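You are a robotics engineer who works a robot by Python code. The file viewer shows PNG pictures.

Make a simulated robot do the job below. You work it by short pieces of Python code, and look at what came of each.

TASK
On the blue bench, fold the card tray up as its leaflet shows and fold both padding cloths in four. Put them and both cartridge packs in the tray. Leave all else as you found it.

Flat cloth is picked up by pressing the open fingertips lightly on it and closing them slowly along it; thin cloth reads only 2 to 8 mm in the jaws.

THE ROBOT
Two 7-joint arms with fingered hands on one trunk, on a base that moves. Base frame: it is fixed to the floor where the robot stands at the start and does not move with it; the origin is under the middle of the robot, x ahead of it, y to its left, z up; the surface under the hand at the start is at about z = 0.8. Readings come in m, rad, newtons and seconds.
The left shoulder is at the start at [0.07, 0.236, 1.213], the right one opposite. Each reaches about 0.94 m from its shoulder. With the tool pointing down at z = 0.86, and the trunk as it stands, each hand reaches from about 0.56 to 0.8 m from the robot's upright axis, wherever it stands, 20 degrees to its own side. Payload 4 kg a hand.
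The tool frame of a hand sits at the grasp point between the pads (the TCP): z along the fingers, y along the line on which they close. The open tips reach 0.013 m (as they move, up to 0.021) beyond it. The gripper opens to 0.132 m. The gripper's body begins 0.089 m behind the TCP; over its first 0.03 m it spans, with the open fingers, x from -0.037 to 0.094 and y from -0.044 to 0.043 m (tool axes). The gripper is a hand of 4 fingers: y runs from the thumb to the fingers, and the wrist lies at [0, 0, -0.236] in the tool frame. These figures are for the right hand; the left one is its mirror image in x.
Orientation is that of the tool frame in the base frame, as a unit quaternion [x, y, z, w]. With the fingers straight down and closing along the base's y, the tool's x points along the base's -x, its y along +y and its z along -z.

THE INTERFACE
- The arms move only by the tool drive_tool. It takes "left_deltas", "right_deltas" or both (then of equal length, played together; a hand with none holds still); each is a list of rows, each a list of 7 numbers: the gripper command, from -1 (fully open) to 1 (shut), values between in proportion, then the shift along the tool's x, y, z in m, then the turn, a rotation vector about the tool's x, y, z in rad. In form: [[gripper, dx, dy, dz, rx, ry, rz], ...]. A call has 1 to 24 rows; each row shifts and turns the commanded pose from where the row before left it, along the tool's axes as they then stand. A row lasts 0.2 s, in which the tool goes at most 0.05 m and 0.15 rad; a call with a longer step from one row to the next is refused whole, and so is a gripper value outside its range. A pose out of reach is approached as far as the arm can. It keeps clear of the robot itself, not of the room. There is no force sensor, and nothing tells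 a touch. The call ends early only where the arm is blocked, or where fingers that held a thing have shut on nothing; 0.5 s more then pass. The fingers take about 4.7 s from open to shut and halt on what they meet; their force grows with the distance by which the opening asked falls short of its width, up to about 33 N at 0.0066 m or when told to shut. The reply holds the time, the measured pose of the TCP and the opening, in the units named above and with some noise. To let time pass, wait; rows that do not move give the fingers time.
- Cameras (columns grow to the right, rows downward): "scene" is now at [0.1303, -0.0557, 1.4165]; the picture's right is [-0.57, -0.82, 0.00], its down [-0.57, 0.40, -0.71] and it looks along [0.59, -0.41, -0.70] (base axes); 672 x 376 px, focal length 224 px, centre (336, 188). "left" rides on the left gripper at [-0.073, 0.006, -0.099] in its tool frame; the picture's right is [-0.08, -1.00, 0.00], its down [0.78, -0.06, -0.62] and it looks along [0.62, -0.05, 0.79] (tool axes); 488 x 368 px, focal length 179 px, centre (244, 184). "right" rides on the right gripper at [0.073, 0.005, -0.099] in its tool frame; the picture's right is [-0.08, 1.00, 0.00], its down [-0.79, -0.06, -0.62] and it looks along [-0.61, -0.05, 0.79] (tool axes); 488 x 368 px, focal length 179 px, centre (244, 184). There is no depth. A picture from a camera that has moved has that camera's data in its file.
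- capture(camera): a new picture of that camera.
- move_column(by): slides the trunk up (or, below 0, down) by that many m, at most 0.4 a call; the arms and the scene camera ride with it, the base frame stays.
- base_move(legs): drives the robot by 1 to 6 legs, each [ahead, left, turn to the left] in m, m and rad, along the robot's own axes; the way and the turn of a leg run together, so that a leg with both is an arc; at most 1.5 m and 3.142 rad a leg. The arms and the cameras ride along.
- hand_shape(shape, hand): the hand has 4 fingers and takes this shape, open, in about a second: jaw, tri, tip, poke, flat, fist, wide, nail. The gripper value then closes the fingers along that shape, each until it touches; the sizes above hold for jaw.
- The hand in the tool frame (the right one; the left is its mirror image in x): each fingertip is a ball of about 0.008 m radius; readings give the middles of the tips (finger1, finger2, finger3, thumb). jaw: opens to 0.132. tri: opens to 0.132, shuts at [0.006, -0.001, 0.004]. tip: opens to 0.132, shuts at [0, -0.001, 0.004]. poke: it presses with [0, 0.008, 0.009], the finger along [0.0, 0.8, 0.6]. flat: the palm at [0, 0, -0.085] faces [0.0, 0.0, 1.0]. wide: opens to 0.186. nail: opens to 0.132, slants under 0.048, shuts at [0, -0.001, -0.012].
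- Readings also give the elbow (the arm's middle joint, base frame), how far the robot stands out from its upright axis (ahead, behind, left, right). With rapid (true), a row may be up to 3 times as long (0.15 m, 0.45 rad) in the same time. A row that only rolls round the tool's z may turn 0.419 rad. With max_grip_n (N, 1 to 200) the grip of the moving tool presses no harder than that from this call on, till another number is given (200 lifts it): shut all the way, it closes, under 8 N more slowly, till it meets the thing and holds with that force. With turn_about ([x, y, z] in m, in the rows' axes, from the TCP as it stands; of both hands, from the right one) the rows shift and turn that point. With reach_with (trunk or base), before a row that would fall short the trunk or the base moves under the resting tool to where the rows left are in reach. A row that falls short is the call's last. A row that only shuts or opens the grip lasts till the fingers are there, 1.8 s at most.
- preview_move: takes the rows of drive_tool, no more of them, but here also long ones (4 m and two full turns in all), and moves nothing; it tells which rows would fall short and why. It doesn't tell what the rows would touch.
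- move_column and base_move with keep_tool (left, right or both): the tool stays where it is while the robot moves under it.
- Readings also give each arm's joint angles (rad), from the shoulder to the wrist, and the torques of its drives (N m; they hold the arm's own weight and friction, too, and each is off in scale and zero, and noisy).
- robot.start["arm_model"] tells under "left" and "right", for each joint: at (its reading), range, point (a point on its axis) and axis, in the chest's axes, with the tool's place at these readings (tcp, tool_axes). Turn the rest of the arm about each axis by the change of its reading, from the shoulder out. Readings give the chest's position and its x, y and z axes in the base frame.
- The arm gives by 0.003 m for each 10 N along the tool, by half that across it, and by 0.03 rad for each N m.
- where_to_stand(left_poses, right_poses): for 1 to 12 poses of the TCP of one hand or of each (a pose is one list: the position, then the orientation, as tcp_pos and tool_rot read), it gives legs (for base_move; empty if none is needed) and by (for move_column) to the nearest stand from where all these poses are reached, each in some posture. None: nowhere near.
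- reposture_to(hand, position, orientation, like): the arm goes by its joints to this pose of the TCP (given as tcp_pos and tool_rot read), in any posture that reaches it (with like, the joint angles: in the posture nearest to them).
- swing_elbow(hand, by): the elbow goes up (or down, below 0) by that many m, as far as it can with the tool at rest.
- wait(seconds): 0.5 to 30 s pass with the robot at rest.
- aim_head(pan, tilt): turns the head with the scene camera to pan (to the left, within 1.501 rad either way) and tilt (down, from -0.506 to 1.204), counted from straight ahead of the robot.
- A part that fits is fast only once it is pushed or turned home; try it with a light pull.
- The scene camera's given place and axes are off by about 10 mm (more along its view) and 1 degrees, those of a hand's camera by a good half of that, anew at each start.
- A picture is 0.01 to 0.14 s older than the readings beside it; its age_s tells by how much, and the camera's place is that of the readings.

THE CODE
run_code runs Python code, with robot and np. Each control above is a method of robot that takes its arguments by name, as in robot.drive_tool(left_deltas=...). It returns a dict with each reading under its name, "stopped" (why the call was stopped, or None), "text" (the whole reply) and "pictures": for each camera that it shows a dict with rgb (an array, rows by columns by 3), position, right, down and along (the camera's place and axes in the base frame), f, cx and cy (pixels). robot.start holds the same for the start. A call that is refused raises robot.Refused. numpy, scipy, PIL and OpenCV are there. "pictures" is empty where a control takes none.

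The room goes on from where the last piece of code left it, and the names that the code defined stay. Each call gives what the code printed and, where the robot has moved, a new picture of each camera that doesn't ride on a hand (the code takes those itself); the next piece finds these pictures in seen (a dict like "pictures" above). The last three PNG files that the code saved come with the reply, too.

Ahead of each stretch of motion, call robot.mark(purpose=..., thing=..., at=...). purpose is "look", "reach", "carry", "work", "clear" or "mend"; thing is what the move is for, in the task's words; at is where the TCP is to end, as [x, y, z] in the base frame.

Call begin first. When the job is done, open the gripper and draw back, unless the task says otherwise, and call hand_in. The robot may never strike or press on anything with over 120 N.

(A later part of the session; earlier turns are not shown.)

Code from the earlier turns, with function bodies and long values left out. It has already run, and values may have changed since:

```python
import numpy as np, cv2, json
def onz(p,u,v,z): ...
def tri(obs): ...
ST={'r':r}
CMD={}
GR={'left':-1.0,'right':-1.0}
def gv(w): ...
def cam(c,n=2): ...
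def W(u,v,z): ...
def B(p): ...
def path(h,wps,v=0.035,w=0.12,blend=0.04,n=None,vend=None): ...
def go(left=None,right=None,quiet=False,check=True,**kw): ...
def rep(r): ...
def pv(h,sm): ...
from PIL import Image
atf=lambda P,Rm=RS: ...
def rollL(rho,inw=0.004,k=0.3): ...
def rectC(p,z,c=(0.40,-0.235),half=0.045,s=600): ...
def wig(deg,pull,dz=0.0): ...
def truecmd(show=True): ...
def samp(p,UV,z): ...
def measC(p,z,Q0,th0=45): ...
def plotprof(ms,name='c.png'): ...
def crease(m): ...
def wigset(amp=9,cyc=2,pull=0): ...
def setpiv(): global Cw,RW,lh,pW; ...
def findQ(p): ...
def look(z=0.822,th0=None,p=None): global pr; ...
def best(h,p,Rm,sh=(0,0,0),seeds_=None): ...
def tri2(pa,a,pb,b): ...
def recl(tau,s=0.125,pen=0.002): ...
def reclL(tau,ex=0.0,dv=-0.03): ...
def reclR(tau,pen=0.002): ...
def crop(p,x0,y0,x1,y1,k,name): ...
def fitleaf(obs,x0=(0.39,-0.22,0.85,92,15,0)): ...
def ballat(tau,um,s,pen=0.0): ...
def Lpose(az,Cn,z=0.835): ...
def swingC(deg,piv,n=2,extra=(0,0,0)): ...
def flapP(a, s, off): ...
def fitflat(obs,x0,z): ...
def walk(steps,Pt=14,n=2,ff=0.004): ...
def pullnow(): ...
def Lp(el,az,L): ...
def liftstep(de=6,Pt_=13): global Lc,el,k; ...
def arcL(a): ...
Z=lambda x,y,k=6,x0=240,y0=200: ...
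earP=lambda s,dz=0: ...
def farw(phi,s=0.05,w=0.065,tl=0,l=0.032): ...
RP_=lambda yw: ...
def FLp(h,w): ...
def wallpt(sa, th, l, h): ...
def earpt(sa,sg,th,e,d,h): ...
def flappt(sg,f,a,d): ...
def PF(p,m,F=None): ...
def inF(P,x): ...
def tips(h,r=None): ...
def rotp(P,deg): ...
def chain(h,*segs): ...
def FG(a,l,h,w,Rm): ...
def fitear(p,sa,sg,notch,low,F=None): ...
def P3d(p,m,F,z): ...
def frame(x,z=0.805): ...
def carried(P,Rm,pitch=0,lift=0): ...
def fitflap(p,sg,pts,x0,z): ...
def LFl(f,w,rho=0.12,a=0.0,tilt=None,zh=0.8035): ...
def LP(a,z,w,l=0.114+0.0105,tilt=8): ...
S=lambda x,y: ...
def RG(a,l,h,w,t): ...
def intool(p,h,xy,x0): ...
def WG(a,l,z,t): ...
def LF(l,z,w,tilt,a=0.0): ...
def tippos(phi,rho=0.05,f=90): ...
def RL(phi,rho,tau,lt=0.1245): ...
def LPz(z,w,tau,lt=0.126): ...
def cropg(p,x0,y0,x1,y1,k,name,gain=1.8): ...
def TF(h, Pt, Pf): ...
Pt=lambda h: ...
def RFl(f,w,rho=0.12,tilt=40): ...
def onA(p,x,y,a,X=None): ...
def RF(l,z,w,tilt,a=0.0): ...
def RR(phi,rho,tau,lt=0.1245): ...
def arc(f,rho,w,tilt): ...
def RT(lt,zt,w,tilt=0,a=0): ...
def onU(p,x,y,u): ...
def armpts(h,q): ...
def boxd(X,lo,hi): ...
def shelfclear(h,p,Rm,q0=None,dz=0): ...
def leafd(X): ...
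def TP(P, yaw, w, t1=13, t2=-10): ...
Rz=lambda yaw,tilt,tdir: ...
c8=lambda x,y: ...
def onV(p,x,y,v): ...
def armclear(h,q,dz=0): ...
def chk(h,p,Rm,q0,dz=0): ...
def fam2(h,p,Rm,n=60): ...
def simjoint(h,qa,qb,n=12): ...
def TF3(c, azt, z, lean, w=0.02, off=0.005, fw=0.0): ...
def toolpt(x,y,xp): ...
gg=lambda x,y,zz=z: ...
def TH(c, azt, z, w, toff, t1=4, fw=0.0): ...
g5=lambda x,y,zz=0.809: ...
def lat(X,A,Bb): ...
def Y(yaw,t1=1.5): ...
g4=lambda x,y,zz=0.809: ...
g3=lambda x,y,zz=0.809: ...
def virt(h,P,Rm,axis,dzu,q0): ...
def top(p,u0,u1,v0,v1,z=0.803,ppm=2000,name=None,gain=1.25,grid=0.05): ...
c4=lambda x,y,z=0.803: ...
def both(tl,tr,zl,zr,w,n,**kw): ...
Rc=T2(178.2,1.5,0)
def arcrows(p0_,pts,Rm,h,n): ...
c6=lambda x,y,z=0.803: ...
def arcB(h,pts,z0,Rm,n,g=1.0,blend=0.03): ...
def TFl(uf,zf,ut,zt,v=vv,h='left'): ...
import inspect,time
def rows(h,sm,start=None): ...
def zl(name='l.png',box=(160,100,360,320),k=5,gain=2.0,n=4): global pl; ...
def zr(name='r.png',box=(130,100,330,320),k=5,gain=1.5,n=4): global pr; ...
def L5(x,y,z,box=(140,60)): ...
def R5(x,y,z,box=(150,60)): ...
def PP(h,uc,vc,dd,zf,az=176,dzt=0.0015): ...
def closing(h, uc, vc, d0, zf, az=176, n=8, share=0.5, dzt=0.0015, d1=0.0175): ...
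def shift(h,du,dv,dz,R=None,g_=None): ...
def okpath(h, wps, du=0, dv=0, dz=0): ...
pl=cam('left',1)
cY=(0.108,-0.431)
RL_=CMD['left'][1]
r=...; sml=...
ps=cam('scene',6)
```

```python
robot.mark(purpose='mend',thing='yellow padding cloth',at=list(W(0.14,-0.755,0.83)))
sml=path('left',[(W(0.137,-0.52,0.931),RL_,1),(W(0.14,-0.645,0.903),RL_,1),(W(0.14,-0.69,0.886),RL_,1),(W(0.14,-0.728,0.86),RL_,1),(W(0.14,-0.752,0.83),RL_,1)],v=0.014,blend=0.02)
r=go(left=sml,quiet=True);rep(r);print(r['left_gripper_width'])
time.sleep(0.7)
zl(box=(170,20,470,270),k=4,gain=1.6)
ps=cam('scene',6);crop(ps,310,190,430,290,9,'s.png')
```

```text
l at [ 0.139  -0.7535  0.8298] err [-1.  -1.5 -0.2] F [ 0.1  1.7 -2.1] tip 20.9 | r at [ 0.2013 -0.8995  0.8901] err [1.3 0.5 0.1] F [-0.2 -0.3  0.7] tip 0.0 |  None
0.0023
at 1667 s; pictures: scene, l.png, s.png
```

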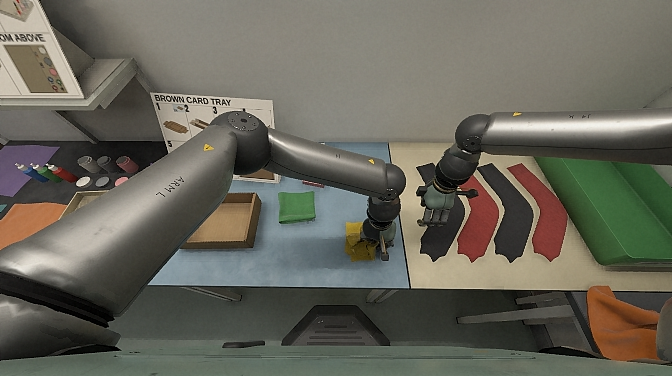

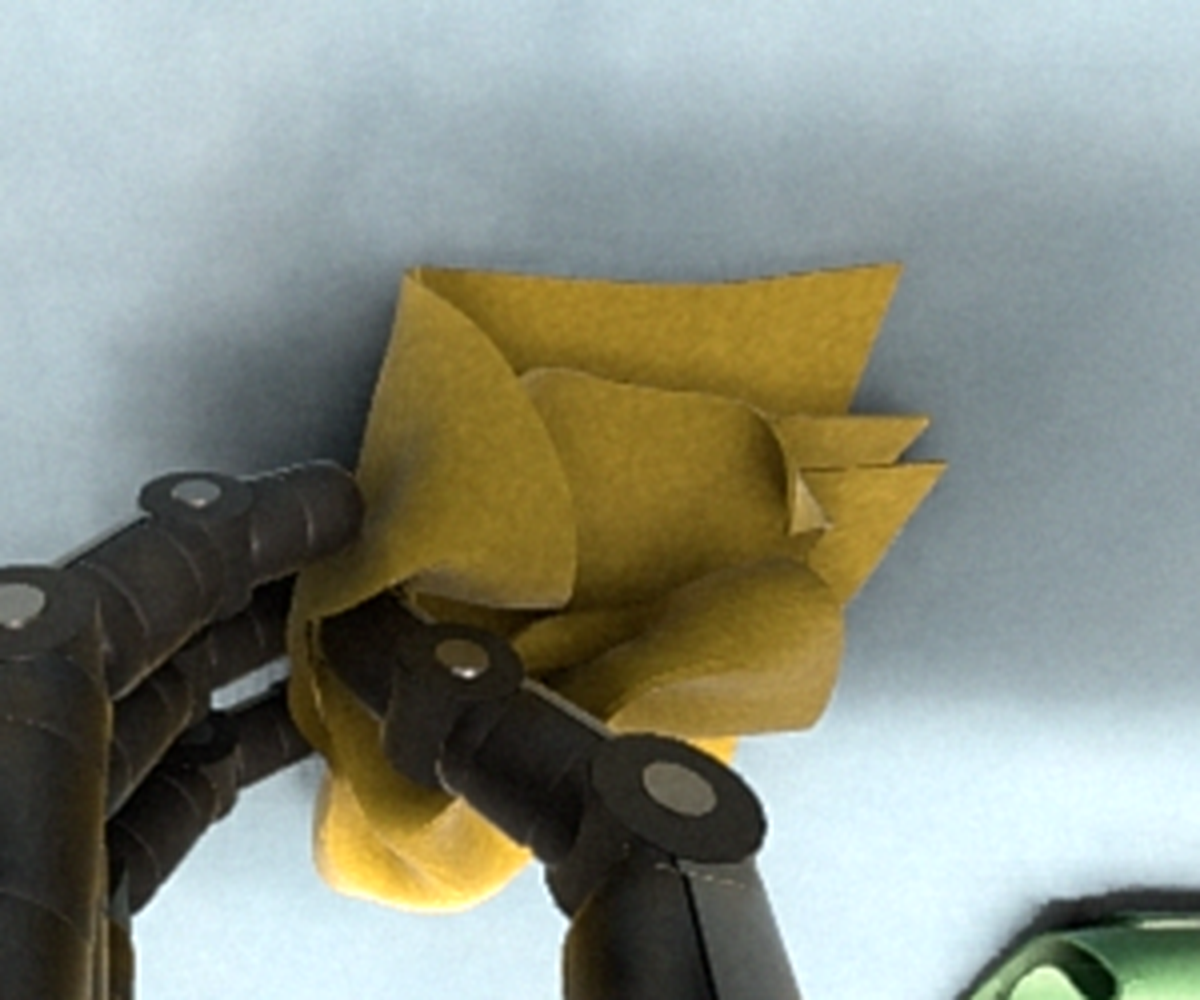

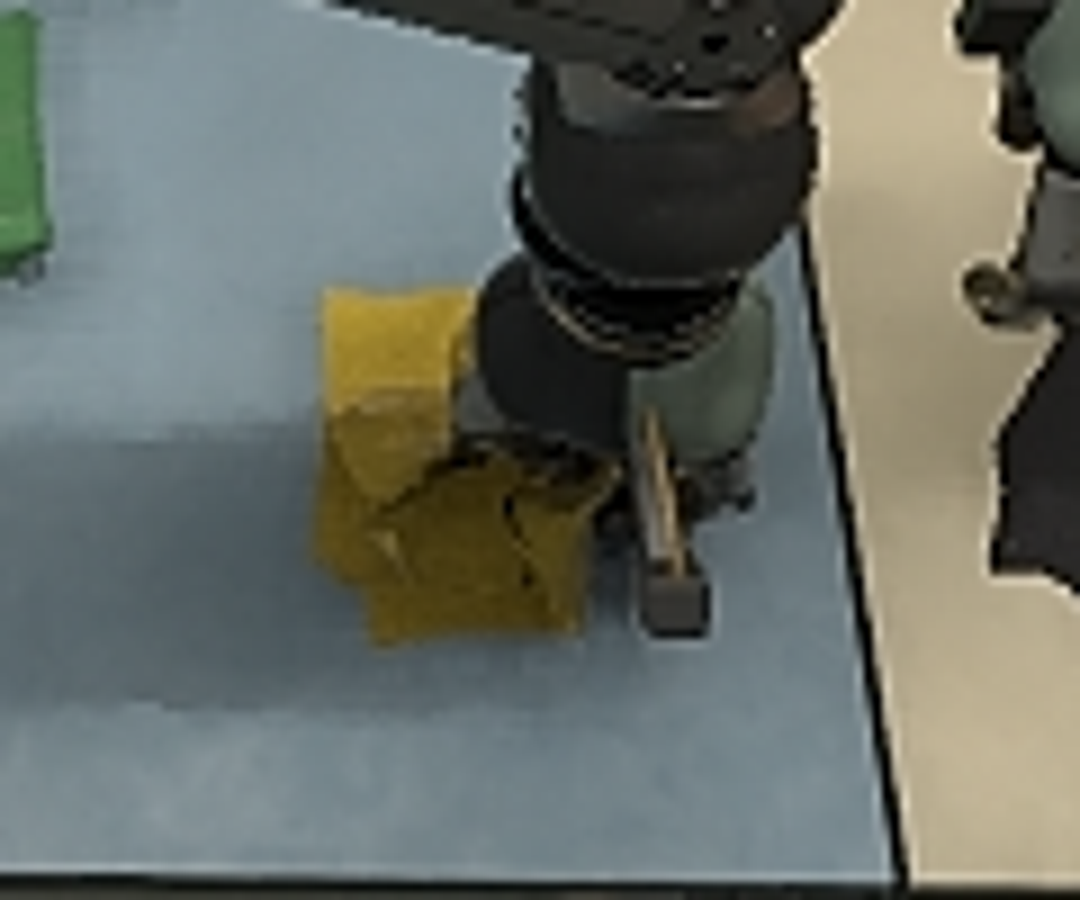

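```python
robot.mark(purpose='mend',thing='yellow padding cloth',at=list(W(0.12,-0.555,0.90)))
sml=path('left',[shift('left',0,-0.008,0.0,g_=gv(0.024)),shift('left',0,-0.012,0.02,g_=gv(0.03)),shift('left',0,0.0,0.07,g_=gv(0.034))],v=0.015,blend=0.01)
sml=chain('left',sml,[(W(0.12,-0.555,0.90),Rc,gv(0.034))]) if False else sml
r=go(left=sml,quiet=True,max_grip_n=12)
sml=path('left',[(W(0.12,-0.56,0.895),Rc,gv(0.034))],v=0.03,w=0.14)
smr=path('right',[(W(0.17,-0.86,0.885),Rc,gv(0.04))],n=len(sml))
r=go(left=sml,right=smr,quiet=True);rl0=r00=r;rep(r)
time.sleep(0.7)
zl(box=(170,170,340,320),k=7,gain=1.6,n=6);zr(box=(190,170,360,320),k=7,gain=1.5,n=6)
ps=cam('scene',10);crop(ps,325,210,405,275,14,'s.png')
```

```text
l at [ 0.1207 -0.5615  0.8944] err [ 0.7 -1.5 -0.6] F [0. 0. 0.] tip 0.0 | r at [ 0.171  -0.8596  0.8845] err [ 1.   0.4 -0.5] F [0. 0. 0.] tip 0.0 |  None
at 1673 s; pictures: scene, l.png, r.png, s.png
```

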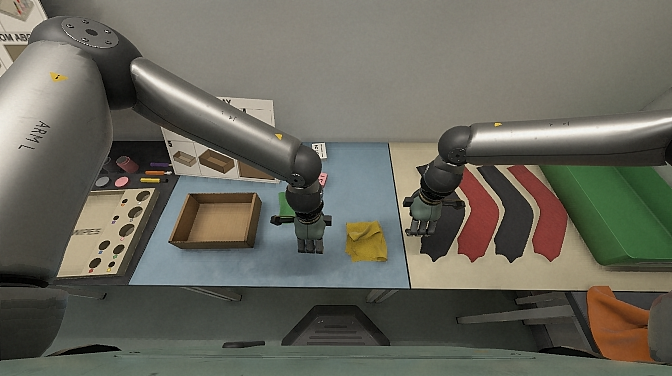

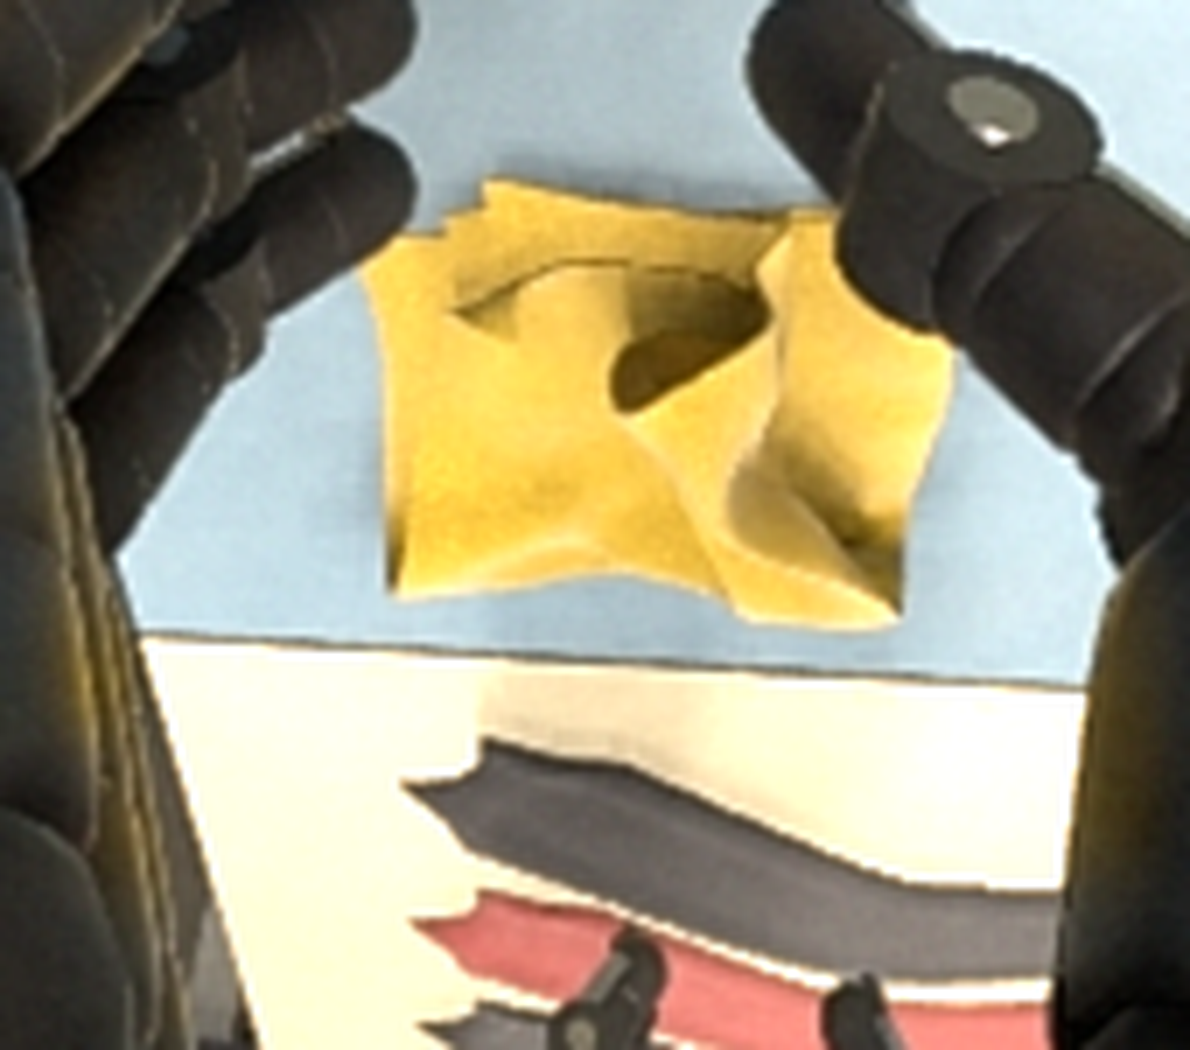

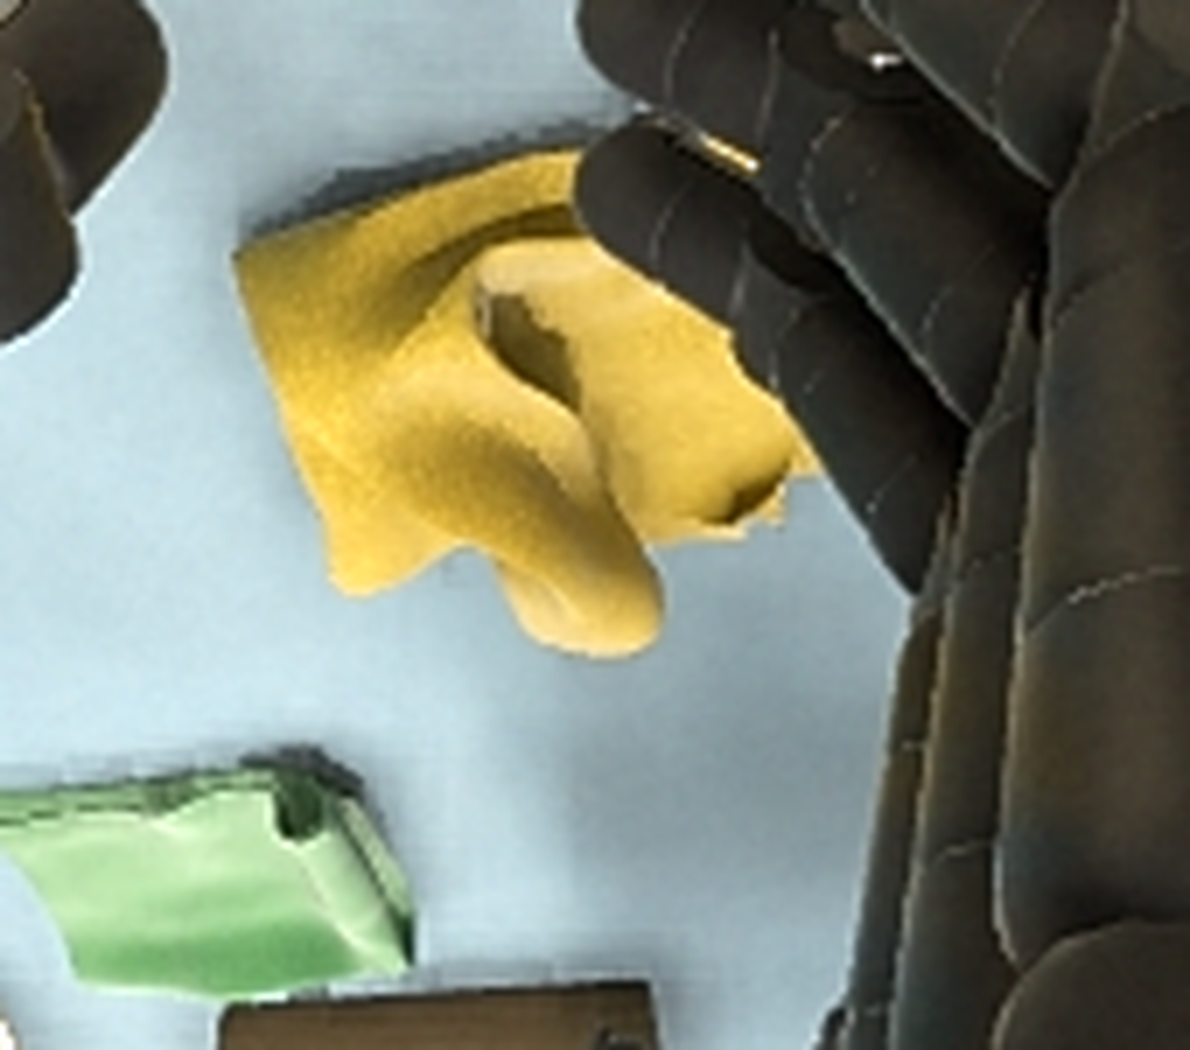

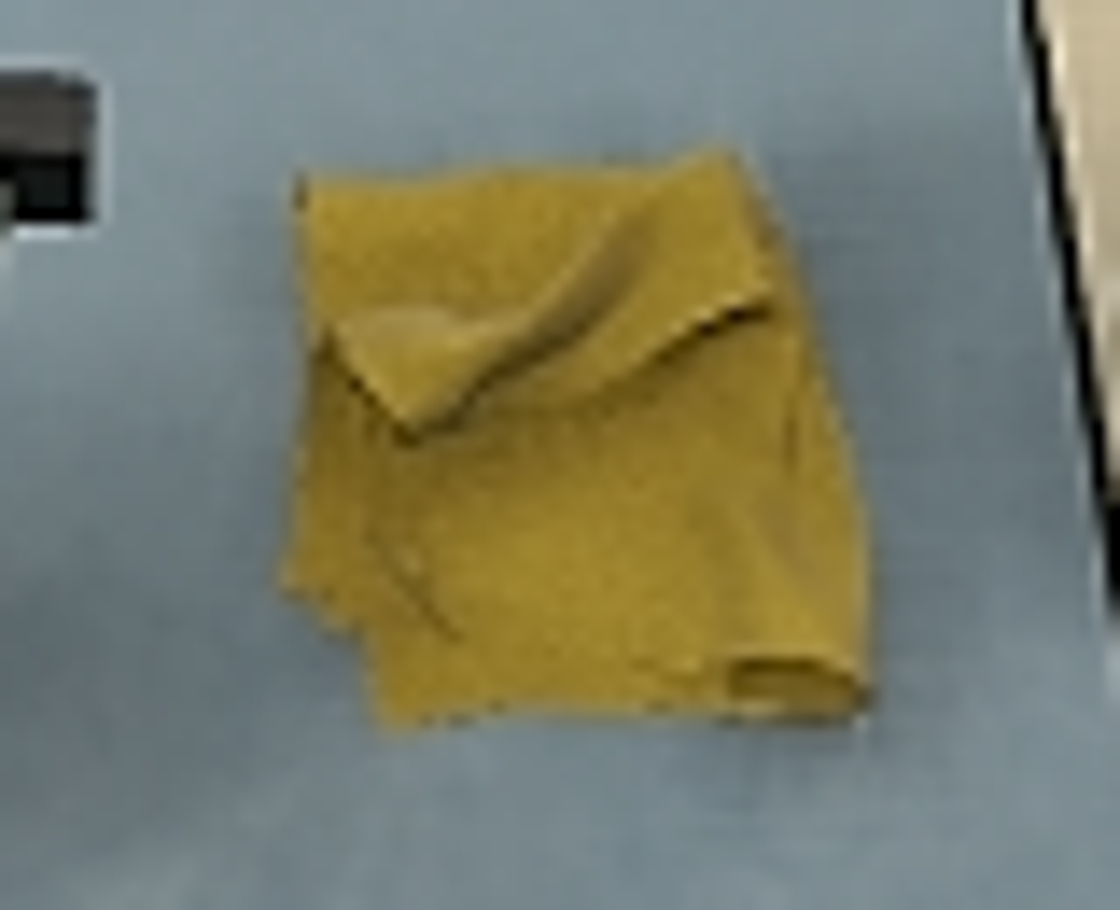

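```python
def Lp7(x,y): return (pl,170+x/7,170+y/7)
def Sp(x,y): return (ps,325+x/14,210+y/14)
for nm,a,b in (('A',(358,262),(385,735)),('B',(450,315),(460,640)),('Bi',(485,178),(280,588)),('Ai',(443,218),(335,628)),('wave',(625,412),(410,440)),('M',(395,600),(868,700))):
    X,e=tri([Lp7(*a),Sp(*b)]);print(nm,np.round(B(X),4),e,np.round(B(onz(*Lp7(*a),0.806)),4))
a_=top(pl,0.04,0.24,-0.82,-0.60,0.807,3000,None,gain=1.4,grid=0.02);b_=top(ps,0.04,0.24,-0.82,-0.60,0.806,3000,None,gain=1.5,grid=0.02)
Image.fromarray(np.hstack([a_,b_])).save('t.png')
```

```text
A [ 0.0764 -0.6757  0.8074] [array([-2. , -1.2]), array([ 0.4, -1. ])] [ 0.0789 -0.6794  0.806 ]
B [ 0.0967 -0.6926  0.8067] [array([-1.2, -0.7]), array([ 0.2, -0.6])] [ 0.0984 -0.6947  0.806 ]
Bi [ 0.1058 -0.6512  0.8085] [array([-0.2, -0.1]), array([ 0. , -0.1])] [ 0.106  -0.6537  0.806 ]
Ai [ 0.0972 -0.6636  0.8075] [array([-0.2, -0.1]), array([ 0. , -0.1])] [ 0.0973 -0.6653  0.806 ]
wave [ 0.1326 -0.6801  0.84  ] [array([-2. , -0.9]), array([ 0.2, -0.9])] [ 0.1393 -0.7254  0.806 ]
M [ 0.0815 -0.7805  0.8231] [array([-1.9, -1. ]), array([ 0.3, -1.2])] [ 0.0814 -0.8135  0.806 ]
at 1673 s; pictures: t.png
```

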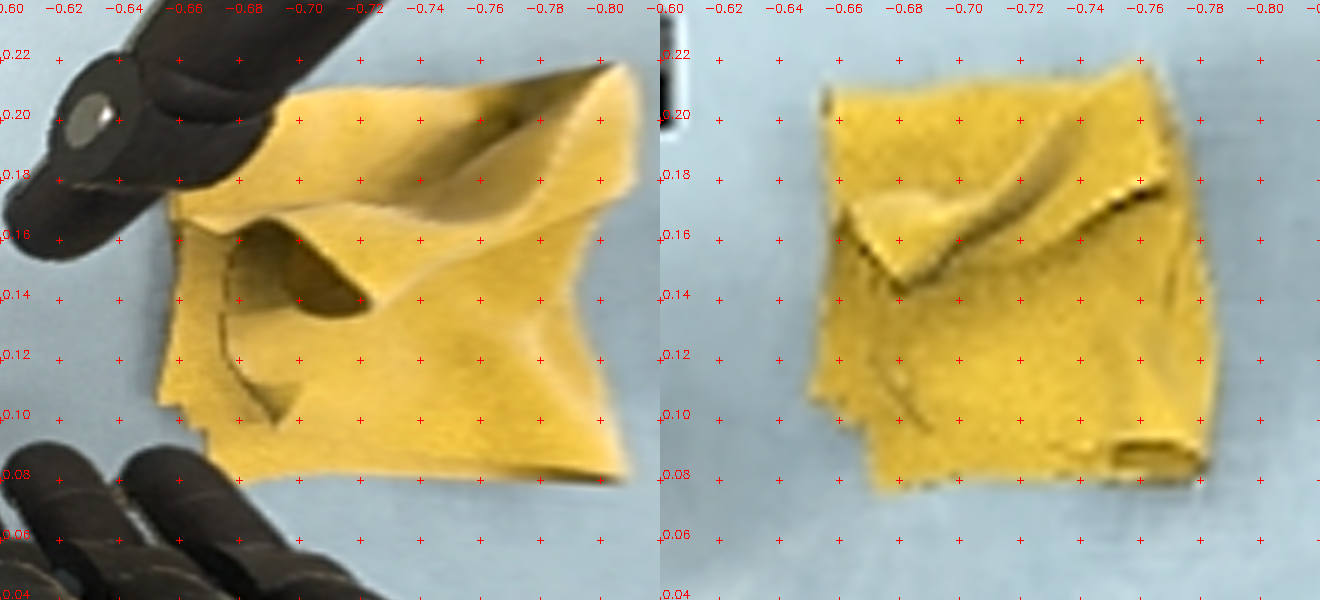

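```python
robot.mark(purpose='mend',thing='yellow padding cloth',at=list(W(0.083,-0.70,0.83)))
r=robot.hand_shape(shape='tip',hand='left');ST['r']=r
print(np.round(r['left_fingertips'],4),r['left_gripper_width'],r['left_shape'])
GR['left']=-1.0
t=robot.preview_move(left_deltas=[[gv(0.03),0,0,0,0,0,0]]);print(t['text'])
```

```text
[[-0.0239  0.0982 -0.0075]
 [-0.0004  0.0737  0.0062]
 [ 0.0234  0.0953 -0.0057]
 [-0.0002 -0.0733  0.0045]] 0.1321 tip
every row is in reach
left fingertips at the last pose, as now bent (base frame): [[0.167, -0.324, 0.905], [0.186, -0.351, 0.89], [0.161, -0.369, 0.903], [0.33, -0.38, 0.888]]
at 1674 s; pictures: scene
```

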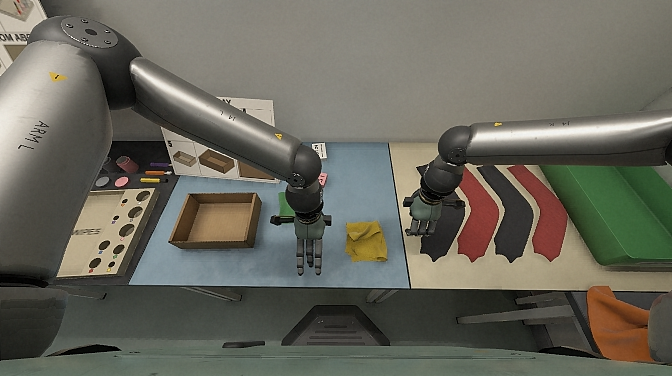

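```python
cA=(0.0835,-0.702)
sml=path('left',[PP('left',0.09,-0.68,0.056,0.872,100,0.001),PP('left',*cA,0.048,0.85,90,0.001),PP('left',*cA,0.048,0.826,90,0.001)],v=0.02,w=0.14,blend=0.02)
smr=path('right',[(W(0.20,-0.90,0.90),Rc,gv(0.04))],v=0.015)
print(pv('left',sml),len(sml))
r=go(left=sml,right=smr,quiet=True);rl0=r00=r;rep(r)
print(np.round(r['left_fingertips'],4),[np.round(B(t),4) for t in tips('left')])
zl(box=(130,90,370,280),k=5,gain=1.7,n=6)
top(pl,0.04,0.16,-0.80,-0.62,0.806,6000,'t.png',gain=1.7,grid=0.02)
```

```text
every row is in reach 22
l at [ 0.0832 -0.703   0.8299] err [-0.3 -1.6 -0.1] F [0. 0. 0.] tip 0.0 | r at [ 0.201  -0.8998  0.8995] err [ 1.   0.2 -0.5] F [0. 0. 0.] tip 0.0 |  None
[[-0.0232  0.1003 -0.0103]
 [-0.0006  0.0226  0.0046]
 [ 0.0232  0.1009 -0.0115]
 [ 0.0008 -0.0248  0.0026]] [array([ 0.1063, -0.6033,  0.8448]), array([ 0.0838, -0.6802,  0.8263]), array([ 0.0599, -0.6027,  0.8458]), array([ 0.0824, -0.7277,  0.8262])]
at 1679 s; pictures: scene, l.png, t.png
```

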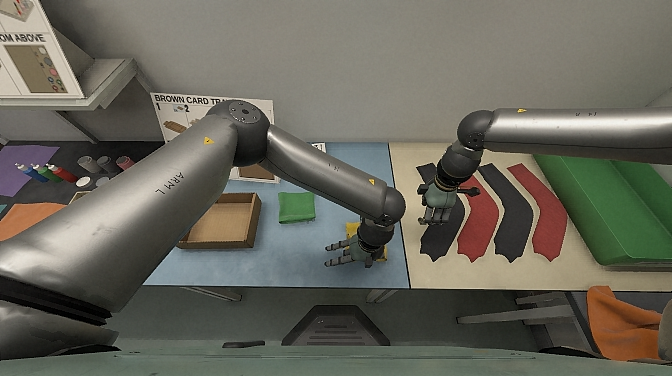

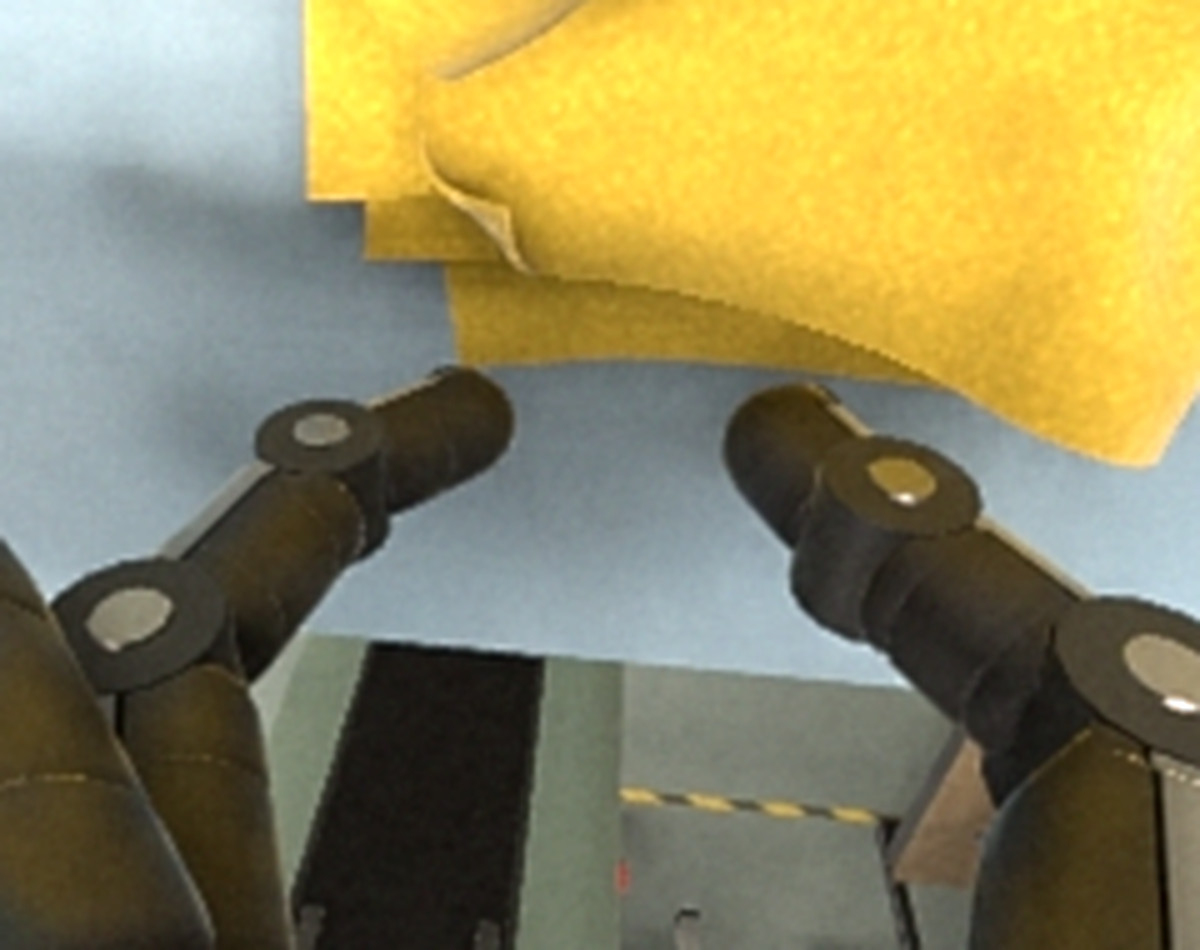

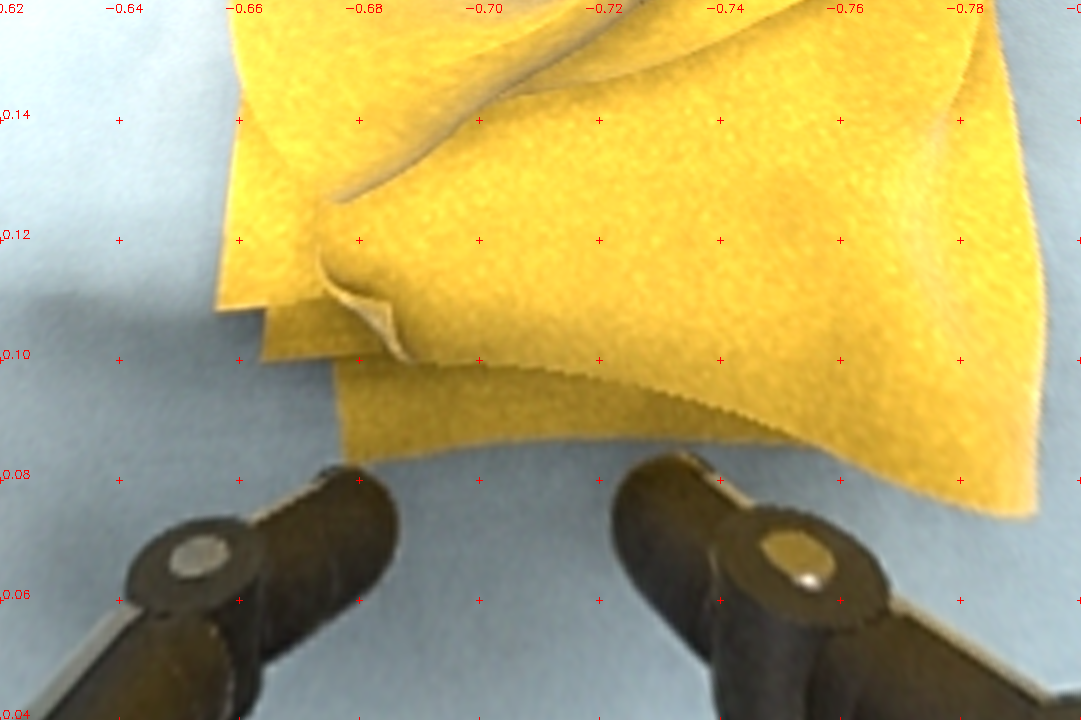

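```python
cA=(0.0878,-0.7035)
r=go(left=[PP('left',*cA,0.047,z,90,0.0015) for z in (0.821,0.816,0.813,0.8113,0.8113)],quiet=True);F=rep(r)
print(np.round(r['left_fingertips'],4),[np.round(B(t),4) for t in tips('left')])
zl('l0.png',box=(150,100,350,240),k=5,gain=1.7,n=4)
```

```text
l at [ 0.0878 -0.7054  0.8169] err [ 0.  -2.4  1.8] F [ 1.3 -0.1  4. ] tip 2.1 | r at [ 0.201  -0.8996  0.8994] err [ 1.   0.4 -0.6] F [-0.1  0.1 -0.6] tip 0.0 |  None
[[-0.0236  0.0993 -0.0091]
 [-0.0004  0.022   0.0049]
 [ 0.0228  0.1009 -0.0096]
 [ 0.0001 -0.0227  0.0026]] [array([ 0.1121, -0.6068,  0.831 ]), array([ 0.0884, -0.6832,  0.8131]), array([ 0.0657, -0.6049,  0.8313]), array([ 0.0876, -0.7279,  0.8132])]
at 1681 s; pictures: scene, l0.png
```

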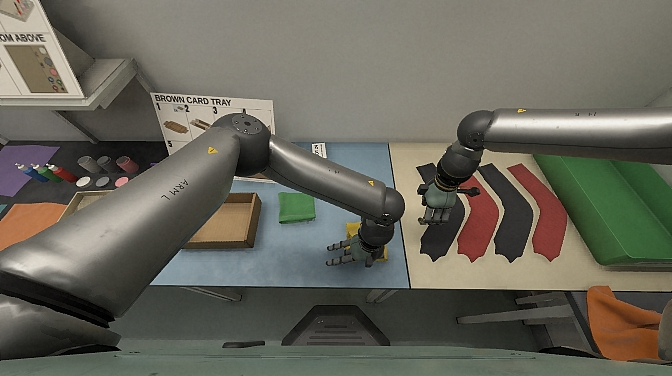

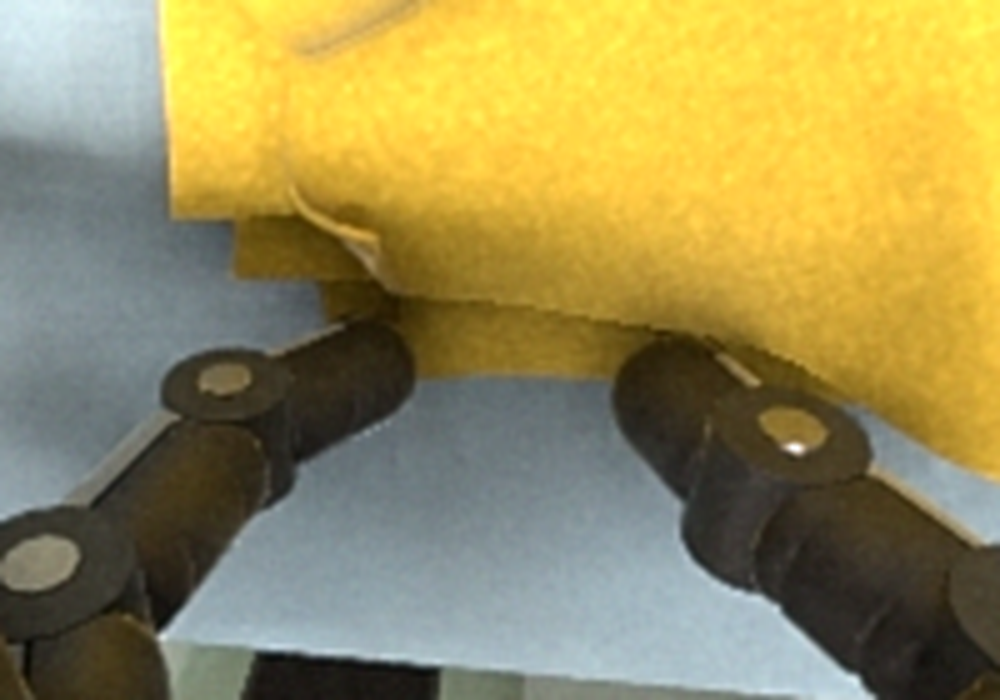

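```python
sml=closing('left',*cA,0.047,0.8112,az=90,n=8,share=0.6)
r=go(left=sml+sml[-1:],quiet=True,max_grip_n=12);rep(r);print(r['left_gripper_width'],np.round(r['left_fingertips'],4))
time.sleep(0.5)
zl('l0.png',box=(170,100,330,240),k=6,gain=1.9,n=4)
RL_=CMD['left'][1]
r=go(left=[shift('left',-0.002*i,0,z) for i,z in enumerate((0.004,0.012,0.024))],quiet=True);print(r['left_gripper_width'])
time.sleep(0.5)
zl(box=(170,70,330,240),k=6,gain=1.9,n=4)
```

```text
l at [ 0.0876 -0.7086  0.8168] err [-0.2 -2.6  1.8] F [ 0.7 -0.8  5.1] tip 19.5 | r at [ 0.2009 -0.8997  0.8995] err [ 0.9  0.3 -0.5] F [-0.1  0.2 -1.6] tip 0.0 |  None
0.0 [[-0.0227  0.0856  0.0002]
 [-0.0004  0.0055  0.0064]
 [ 0.0227  0.0885 -0.0023]
 [ 0.0006 -0.0053  0.0043]]
0.0
at 1688 s; pictures: scene, l0.png, l.png
```

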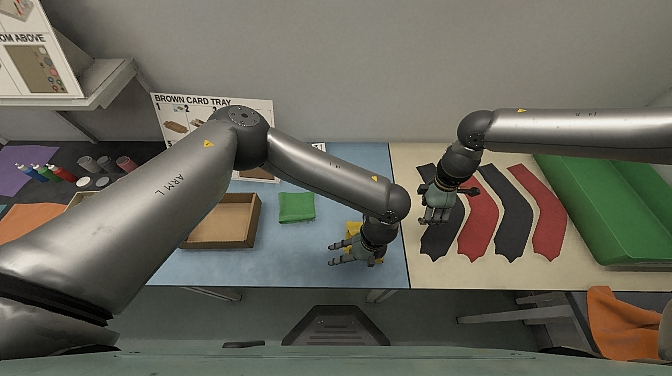

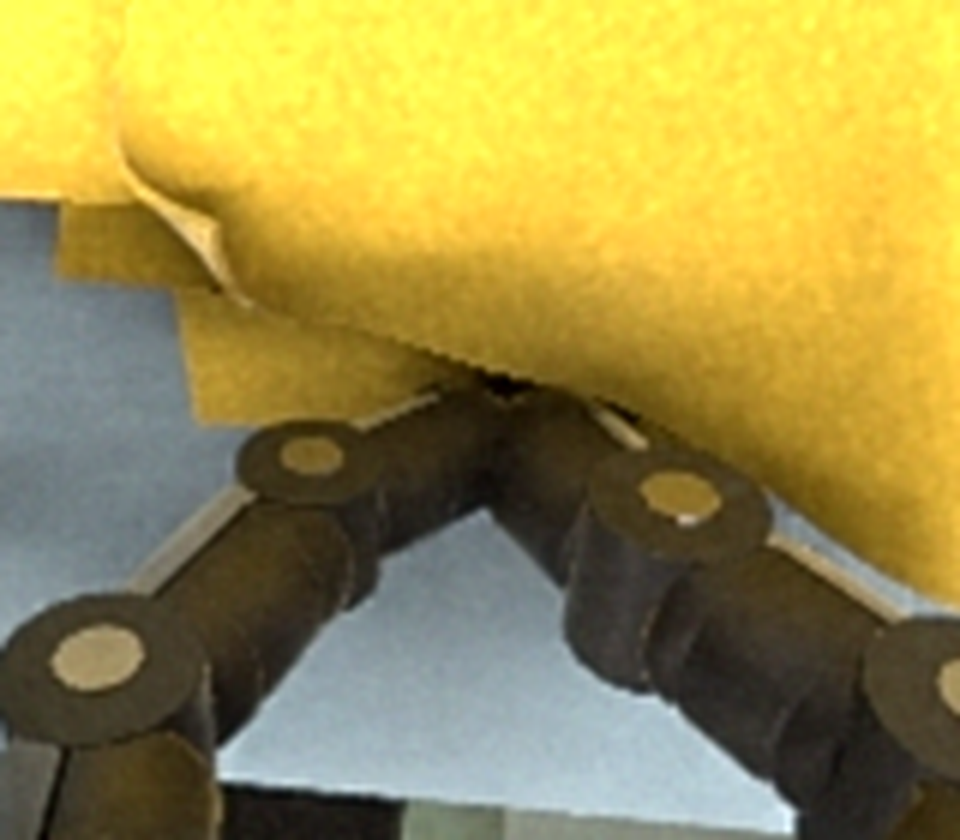

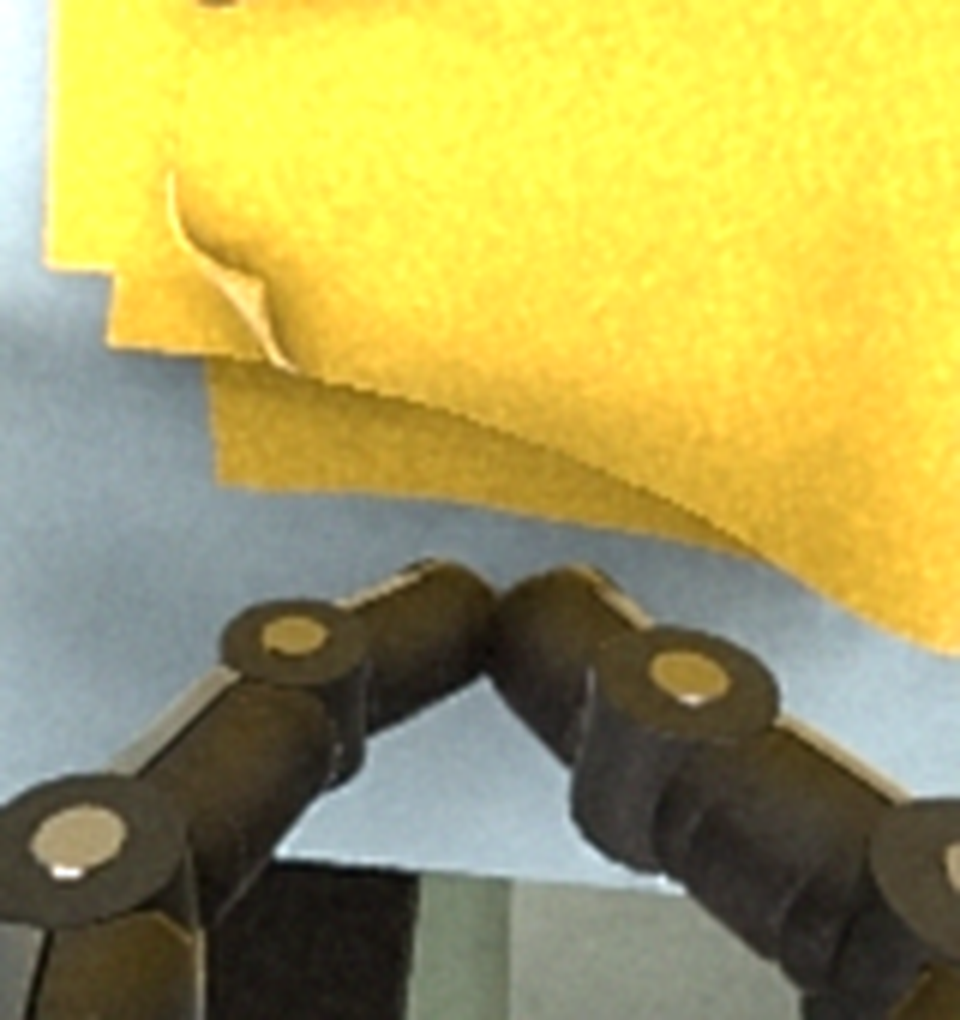

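```python
top(pl,0.04,0.16,-0.80,-0.62,0.806,6000,'t.png',gain=1.7,grid=0.02)
for nm,(x,y) in dict(A=(220,485),e1=(450,503),e2=(700,540),top1=(450,412),top2=(650,495),B=(292,372)).items(): print(nm,np.round(B(onz(pl,170+x/6,70+y/6,0.806 if nm[0] in 'Ae' else 0.812)),4))
```

```text
A [ 0.0874 -0.668   0.806 ]
e1 [ 0.0874 -0.7     0.806 ]
e2 [ 0.0848 -0.735   0.806 ]
top1 [ 0.1033 -0.6996  0.812 ]
top2 [ 0.0941 -0.726   0.812 ]
B [ 0.1069 -0.6799  0.812 ]
at 1688 s; pictures: t.png
```

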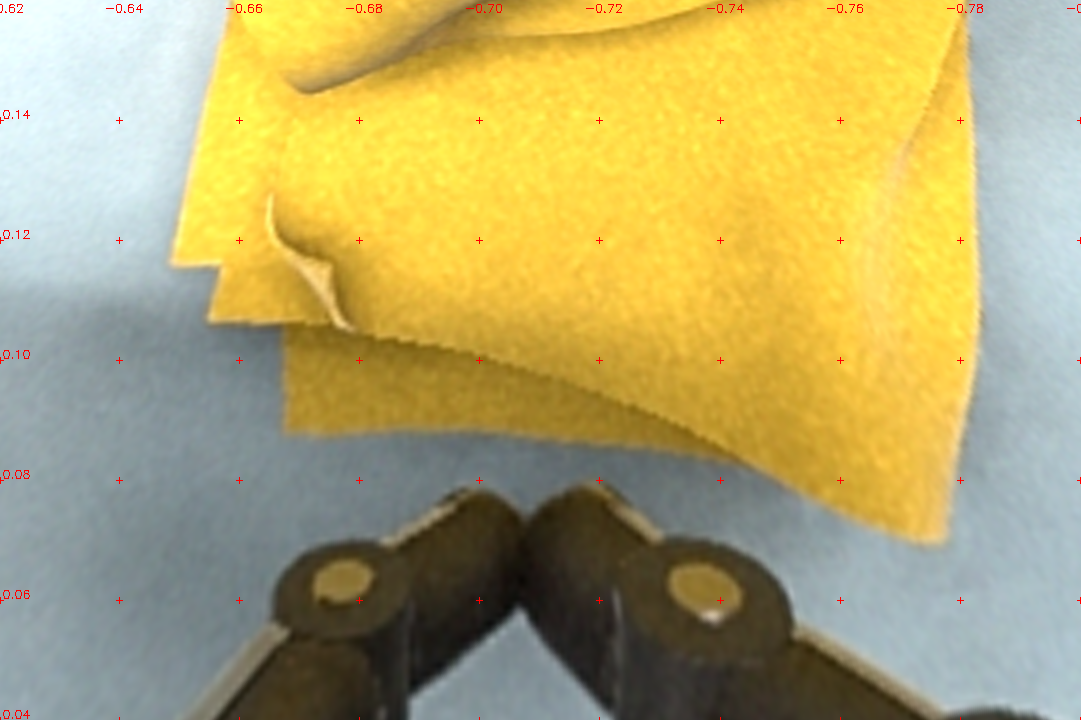

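```python
cA=(0.091,-0.6935)
sml=path('left',[PP('left',*cA,0.046,0.826,85,-0.0005)],n=6)+[PP('left',*cA,0.046,z,85,-0.0005) for z in (0.819,0.814,0.8115,0.810,0.810)]
r=go(left=sml,quiet=True);F=rep(r)
print(np.round(r['left_fingertips'],4),[np.round(B(t),4) for t in tips('left')])
zl('l0.png',box=(150,100,350,240),k=5,gain=1.7,n=4)
sml=closing('left',*cA,0.046,0.810,az=85,n=8,share=0.6,dzt=-0.0005)
r=go(left=sml[:4],quiet=True,max_grip_n=12);rep(r);print(r['left_gripper_width'],np.round(r['left_fingertips'],4))
time.sleep(0.3)
zl(box=(150,100,350,240),k=5,gain=1.7,n=4);rest_=sml[4:]
```

```text
l at [ 0.0912 -0.6956  0.8165] err [ 0.1 -2.8  1.7] F [0.2 0.4 3.2] tip 2.6 | r at [ 0.2009 -0.8997  0.8994] err [ 0.9  0.3 -0.6] F [ 0.2 -0.1 -0.6] tip 0.0 |  None
[[-0.0237  0.0978 -0.0079]
 [-0.0001  0.0222  0.0052]
 [ 0.0233  0.1032 -0.0112]
 [-0.0002 -0.0222  0.0029]] [array([ 0.1231, -0.6003,  0.8255]), array([ 0.0932, -0.6735,  0.8115]), array([ 0.0768, -0.5909,  0.8287]), array([ 0.0895, -0.7177,  0.8134])]
t 1692.8 stopped stopped in row 4 (left hand): the held thing left the tool; the commanded pose is now the measured one
left [ 0.2069 -0.4932  0.8178] err mm [-0.7 -1.   3. ] rot [-0.001 -0.003  0.002] w 0.0138 q [ 1.36 -0.12 -2.07  1.62 -1.11 -0.23 -1.5 ] tau [11.1, -0.54, 3.09, 3.9, 0.17, -0.12, -0.03]
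right [ 0.2828 -0.7127  0.8994] err mm [ 1.   0.2 -0.6] rot [-0.    -0.003  0.002] w 0.0406 q [ 1.62  0.87 -2.08  1.89 -1.12 -0.1  -0.54] tau [17.38, 0.19, 6.97, 0.47, -0.35, -0.05, -0.06]
Traceback (most recent call last):
  File "code561", line 7, in <module>
    r=go(left=sml[:4],quiet=True,max_grip_n=12);rep(r);print(r['left_gripper_width'],np.round(r['left_fingertips'],4))
RuntimeError: cut short: stopped in row 4 (left hand): the held thing left the tool; the commanded pose is now the measured one ["left joints allow a turn about the tool's z of: [1.745, -4.712]", 'stopped in row 4 (left hand): the held thing left the tool; the commanded pose is now the measured one']
at 1693 s; pictures: scene, l0.png
```

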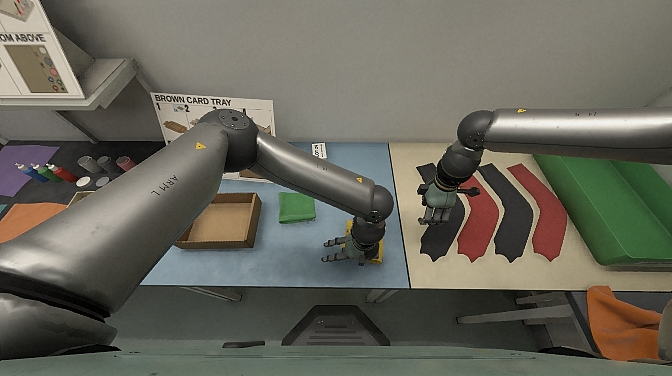

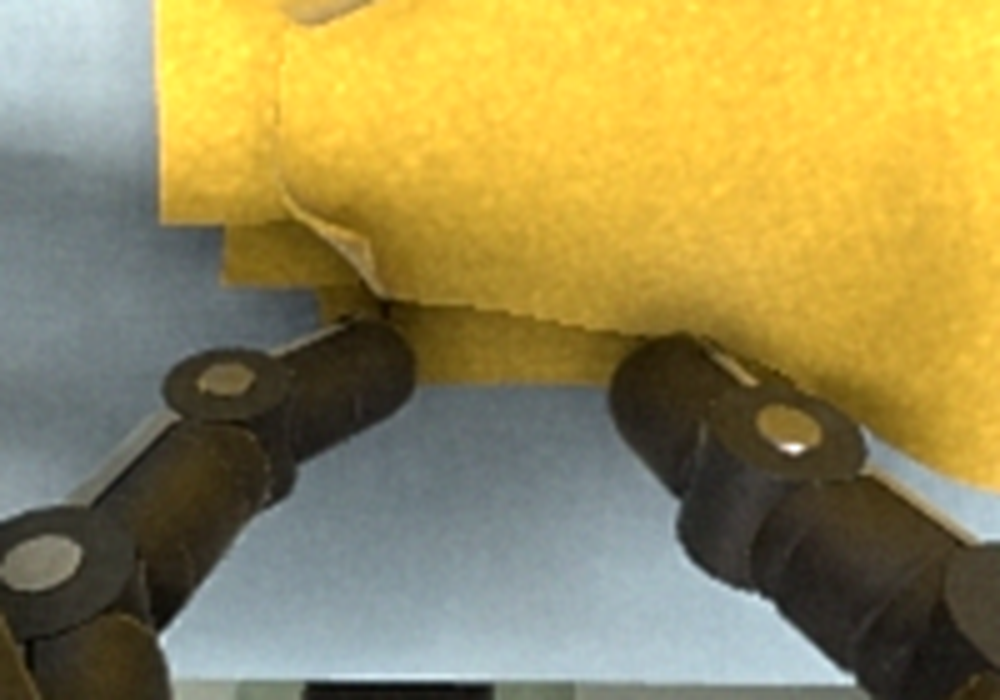

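```python
r=ST['r'];print(np.round(r['left_fingertips'],4),[np.round(B(t),4) for t in tips('left')],GR['left'],gv(0.0138));truecmd()
zl(box=(170,100,330,240),k=6,gain=1.9,n=6)
```

```text
[[-0.0224  0.1019 -0.0117]
 [ 0.      0.0166  0.0057]
 [ 0.0233  0.1032 -0.0112]
 [-0.0003 -0.0172  0.0052]] [array([ 0.1214, -0.5959,  0.8306]), array([ 0.0919, -0.6787,  0.8123]), array([ 0.076 , -0.5906,  0.83  ]), array([ 0.0893, -0.7124,  0.8124])] 0.7840909090909092 0.7909090909090909
left true cmd [ 0.0912 -0.6956  0.817 ] my cmd [ 0.0904 -0.6953  0.8178] meas [ 0.0904 -0.6953  0.8178]
right true cmd [ 0.2013 -0.8995  0.8991] my cmd [ 0.201  -0.8996  0.8994] meas [ 0.201  -0.8996  0.8994]
at 1693 s; pictures: scene, l.png
```

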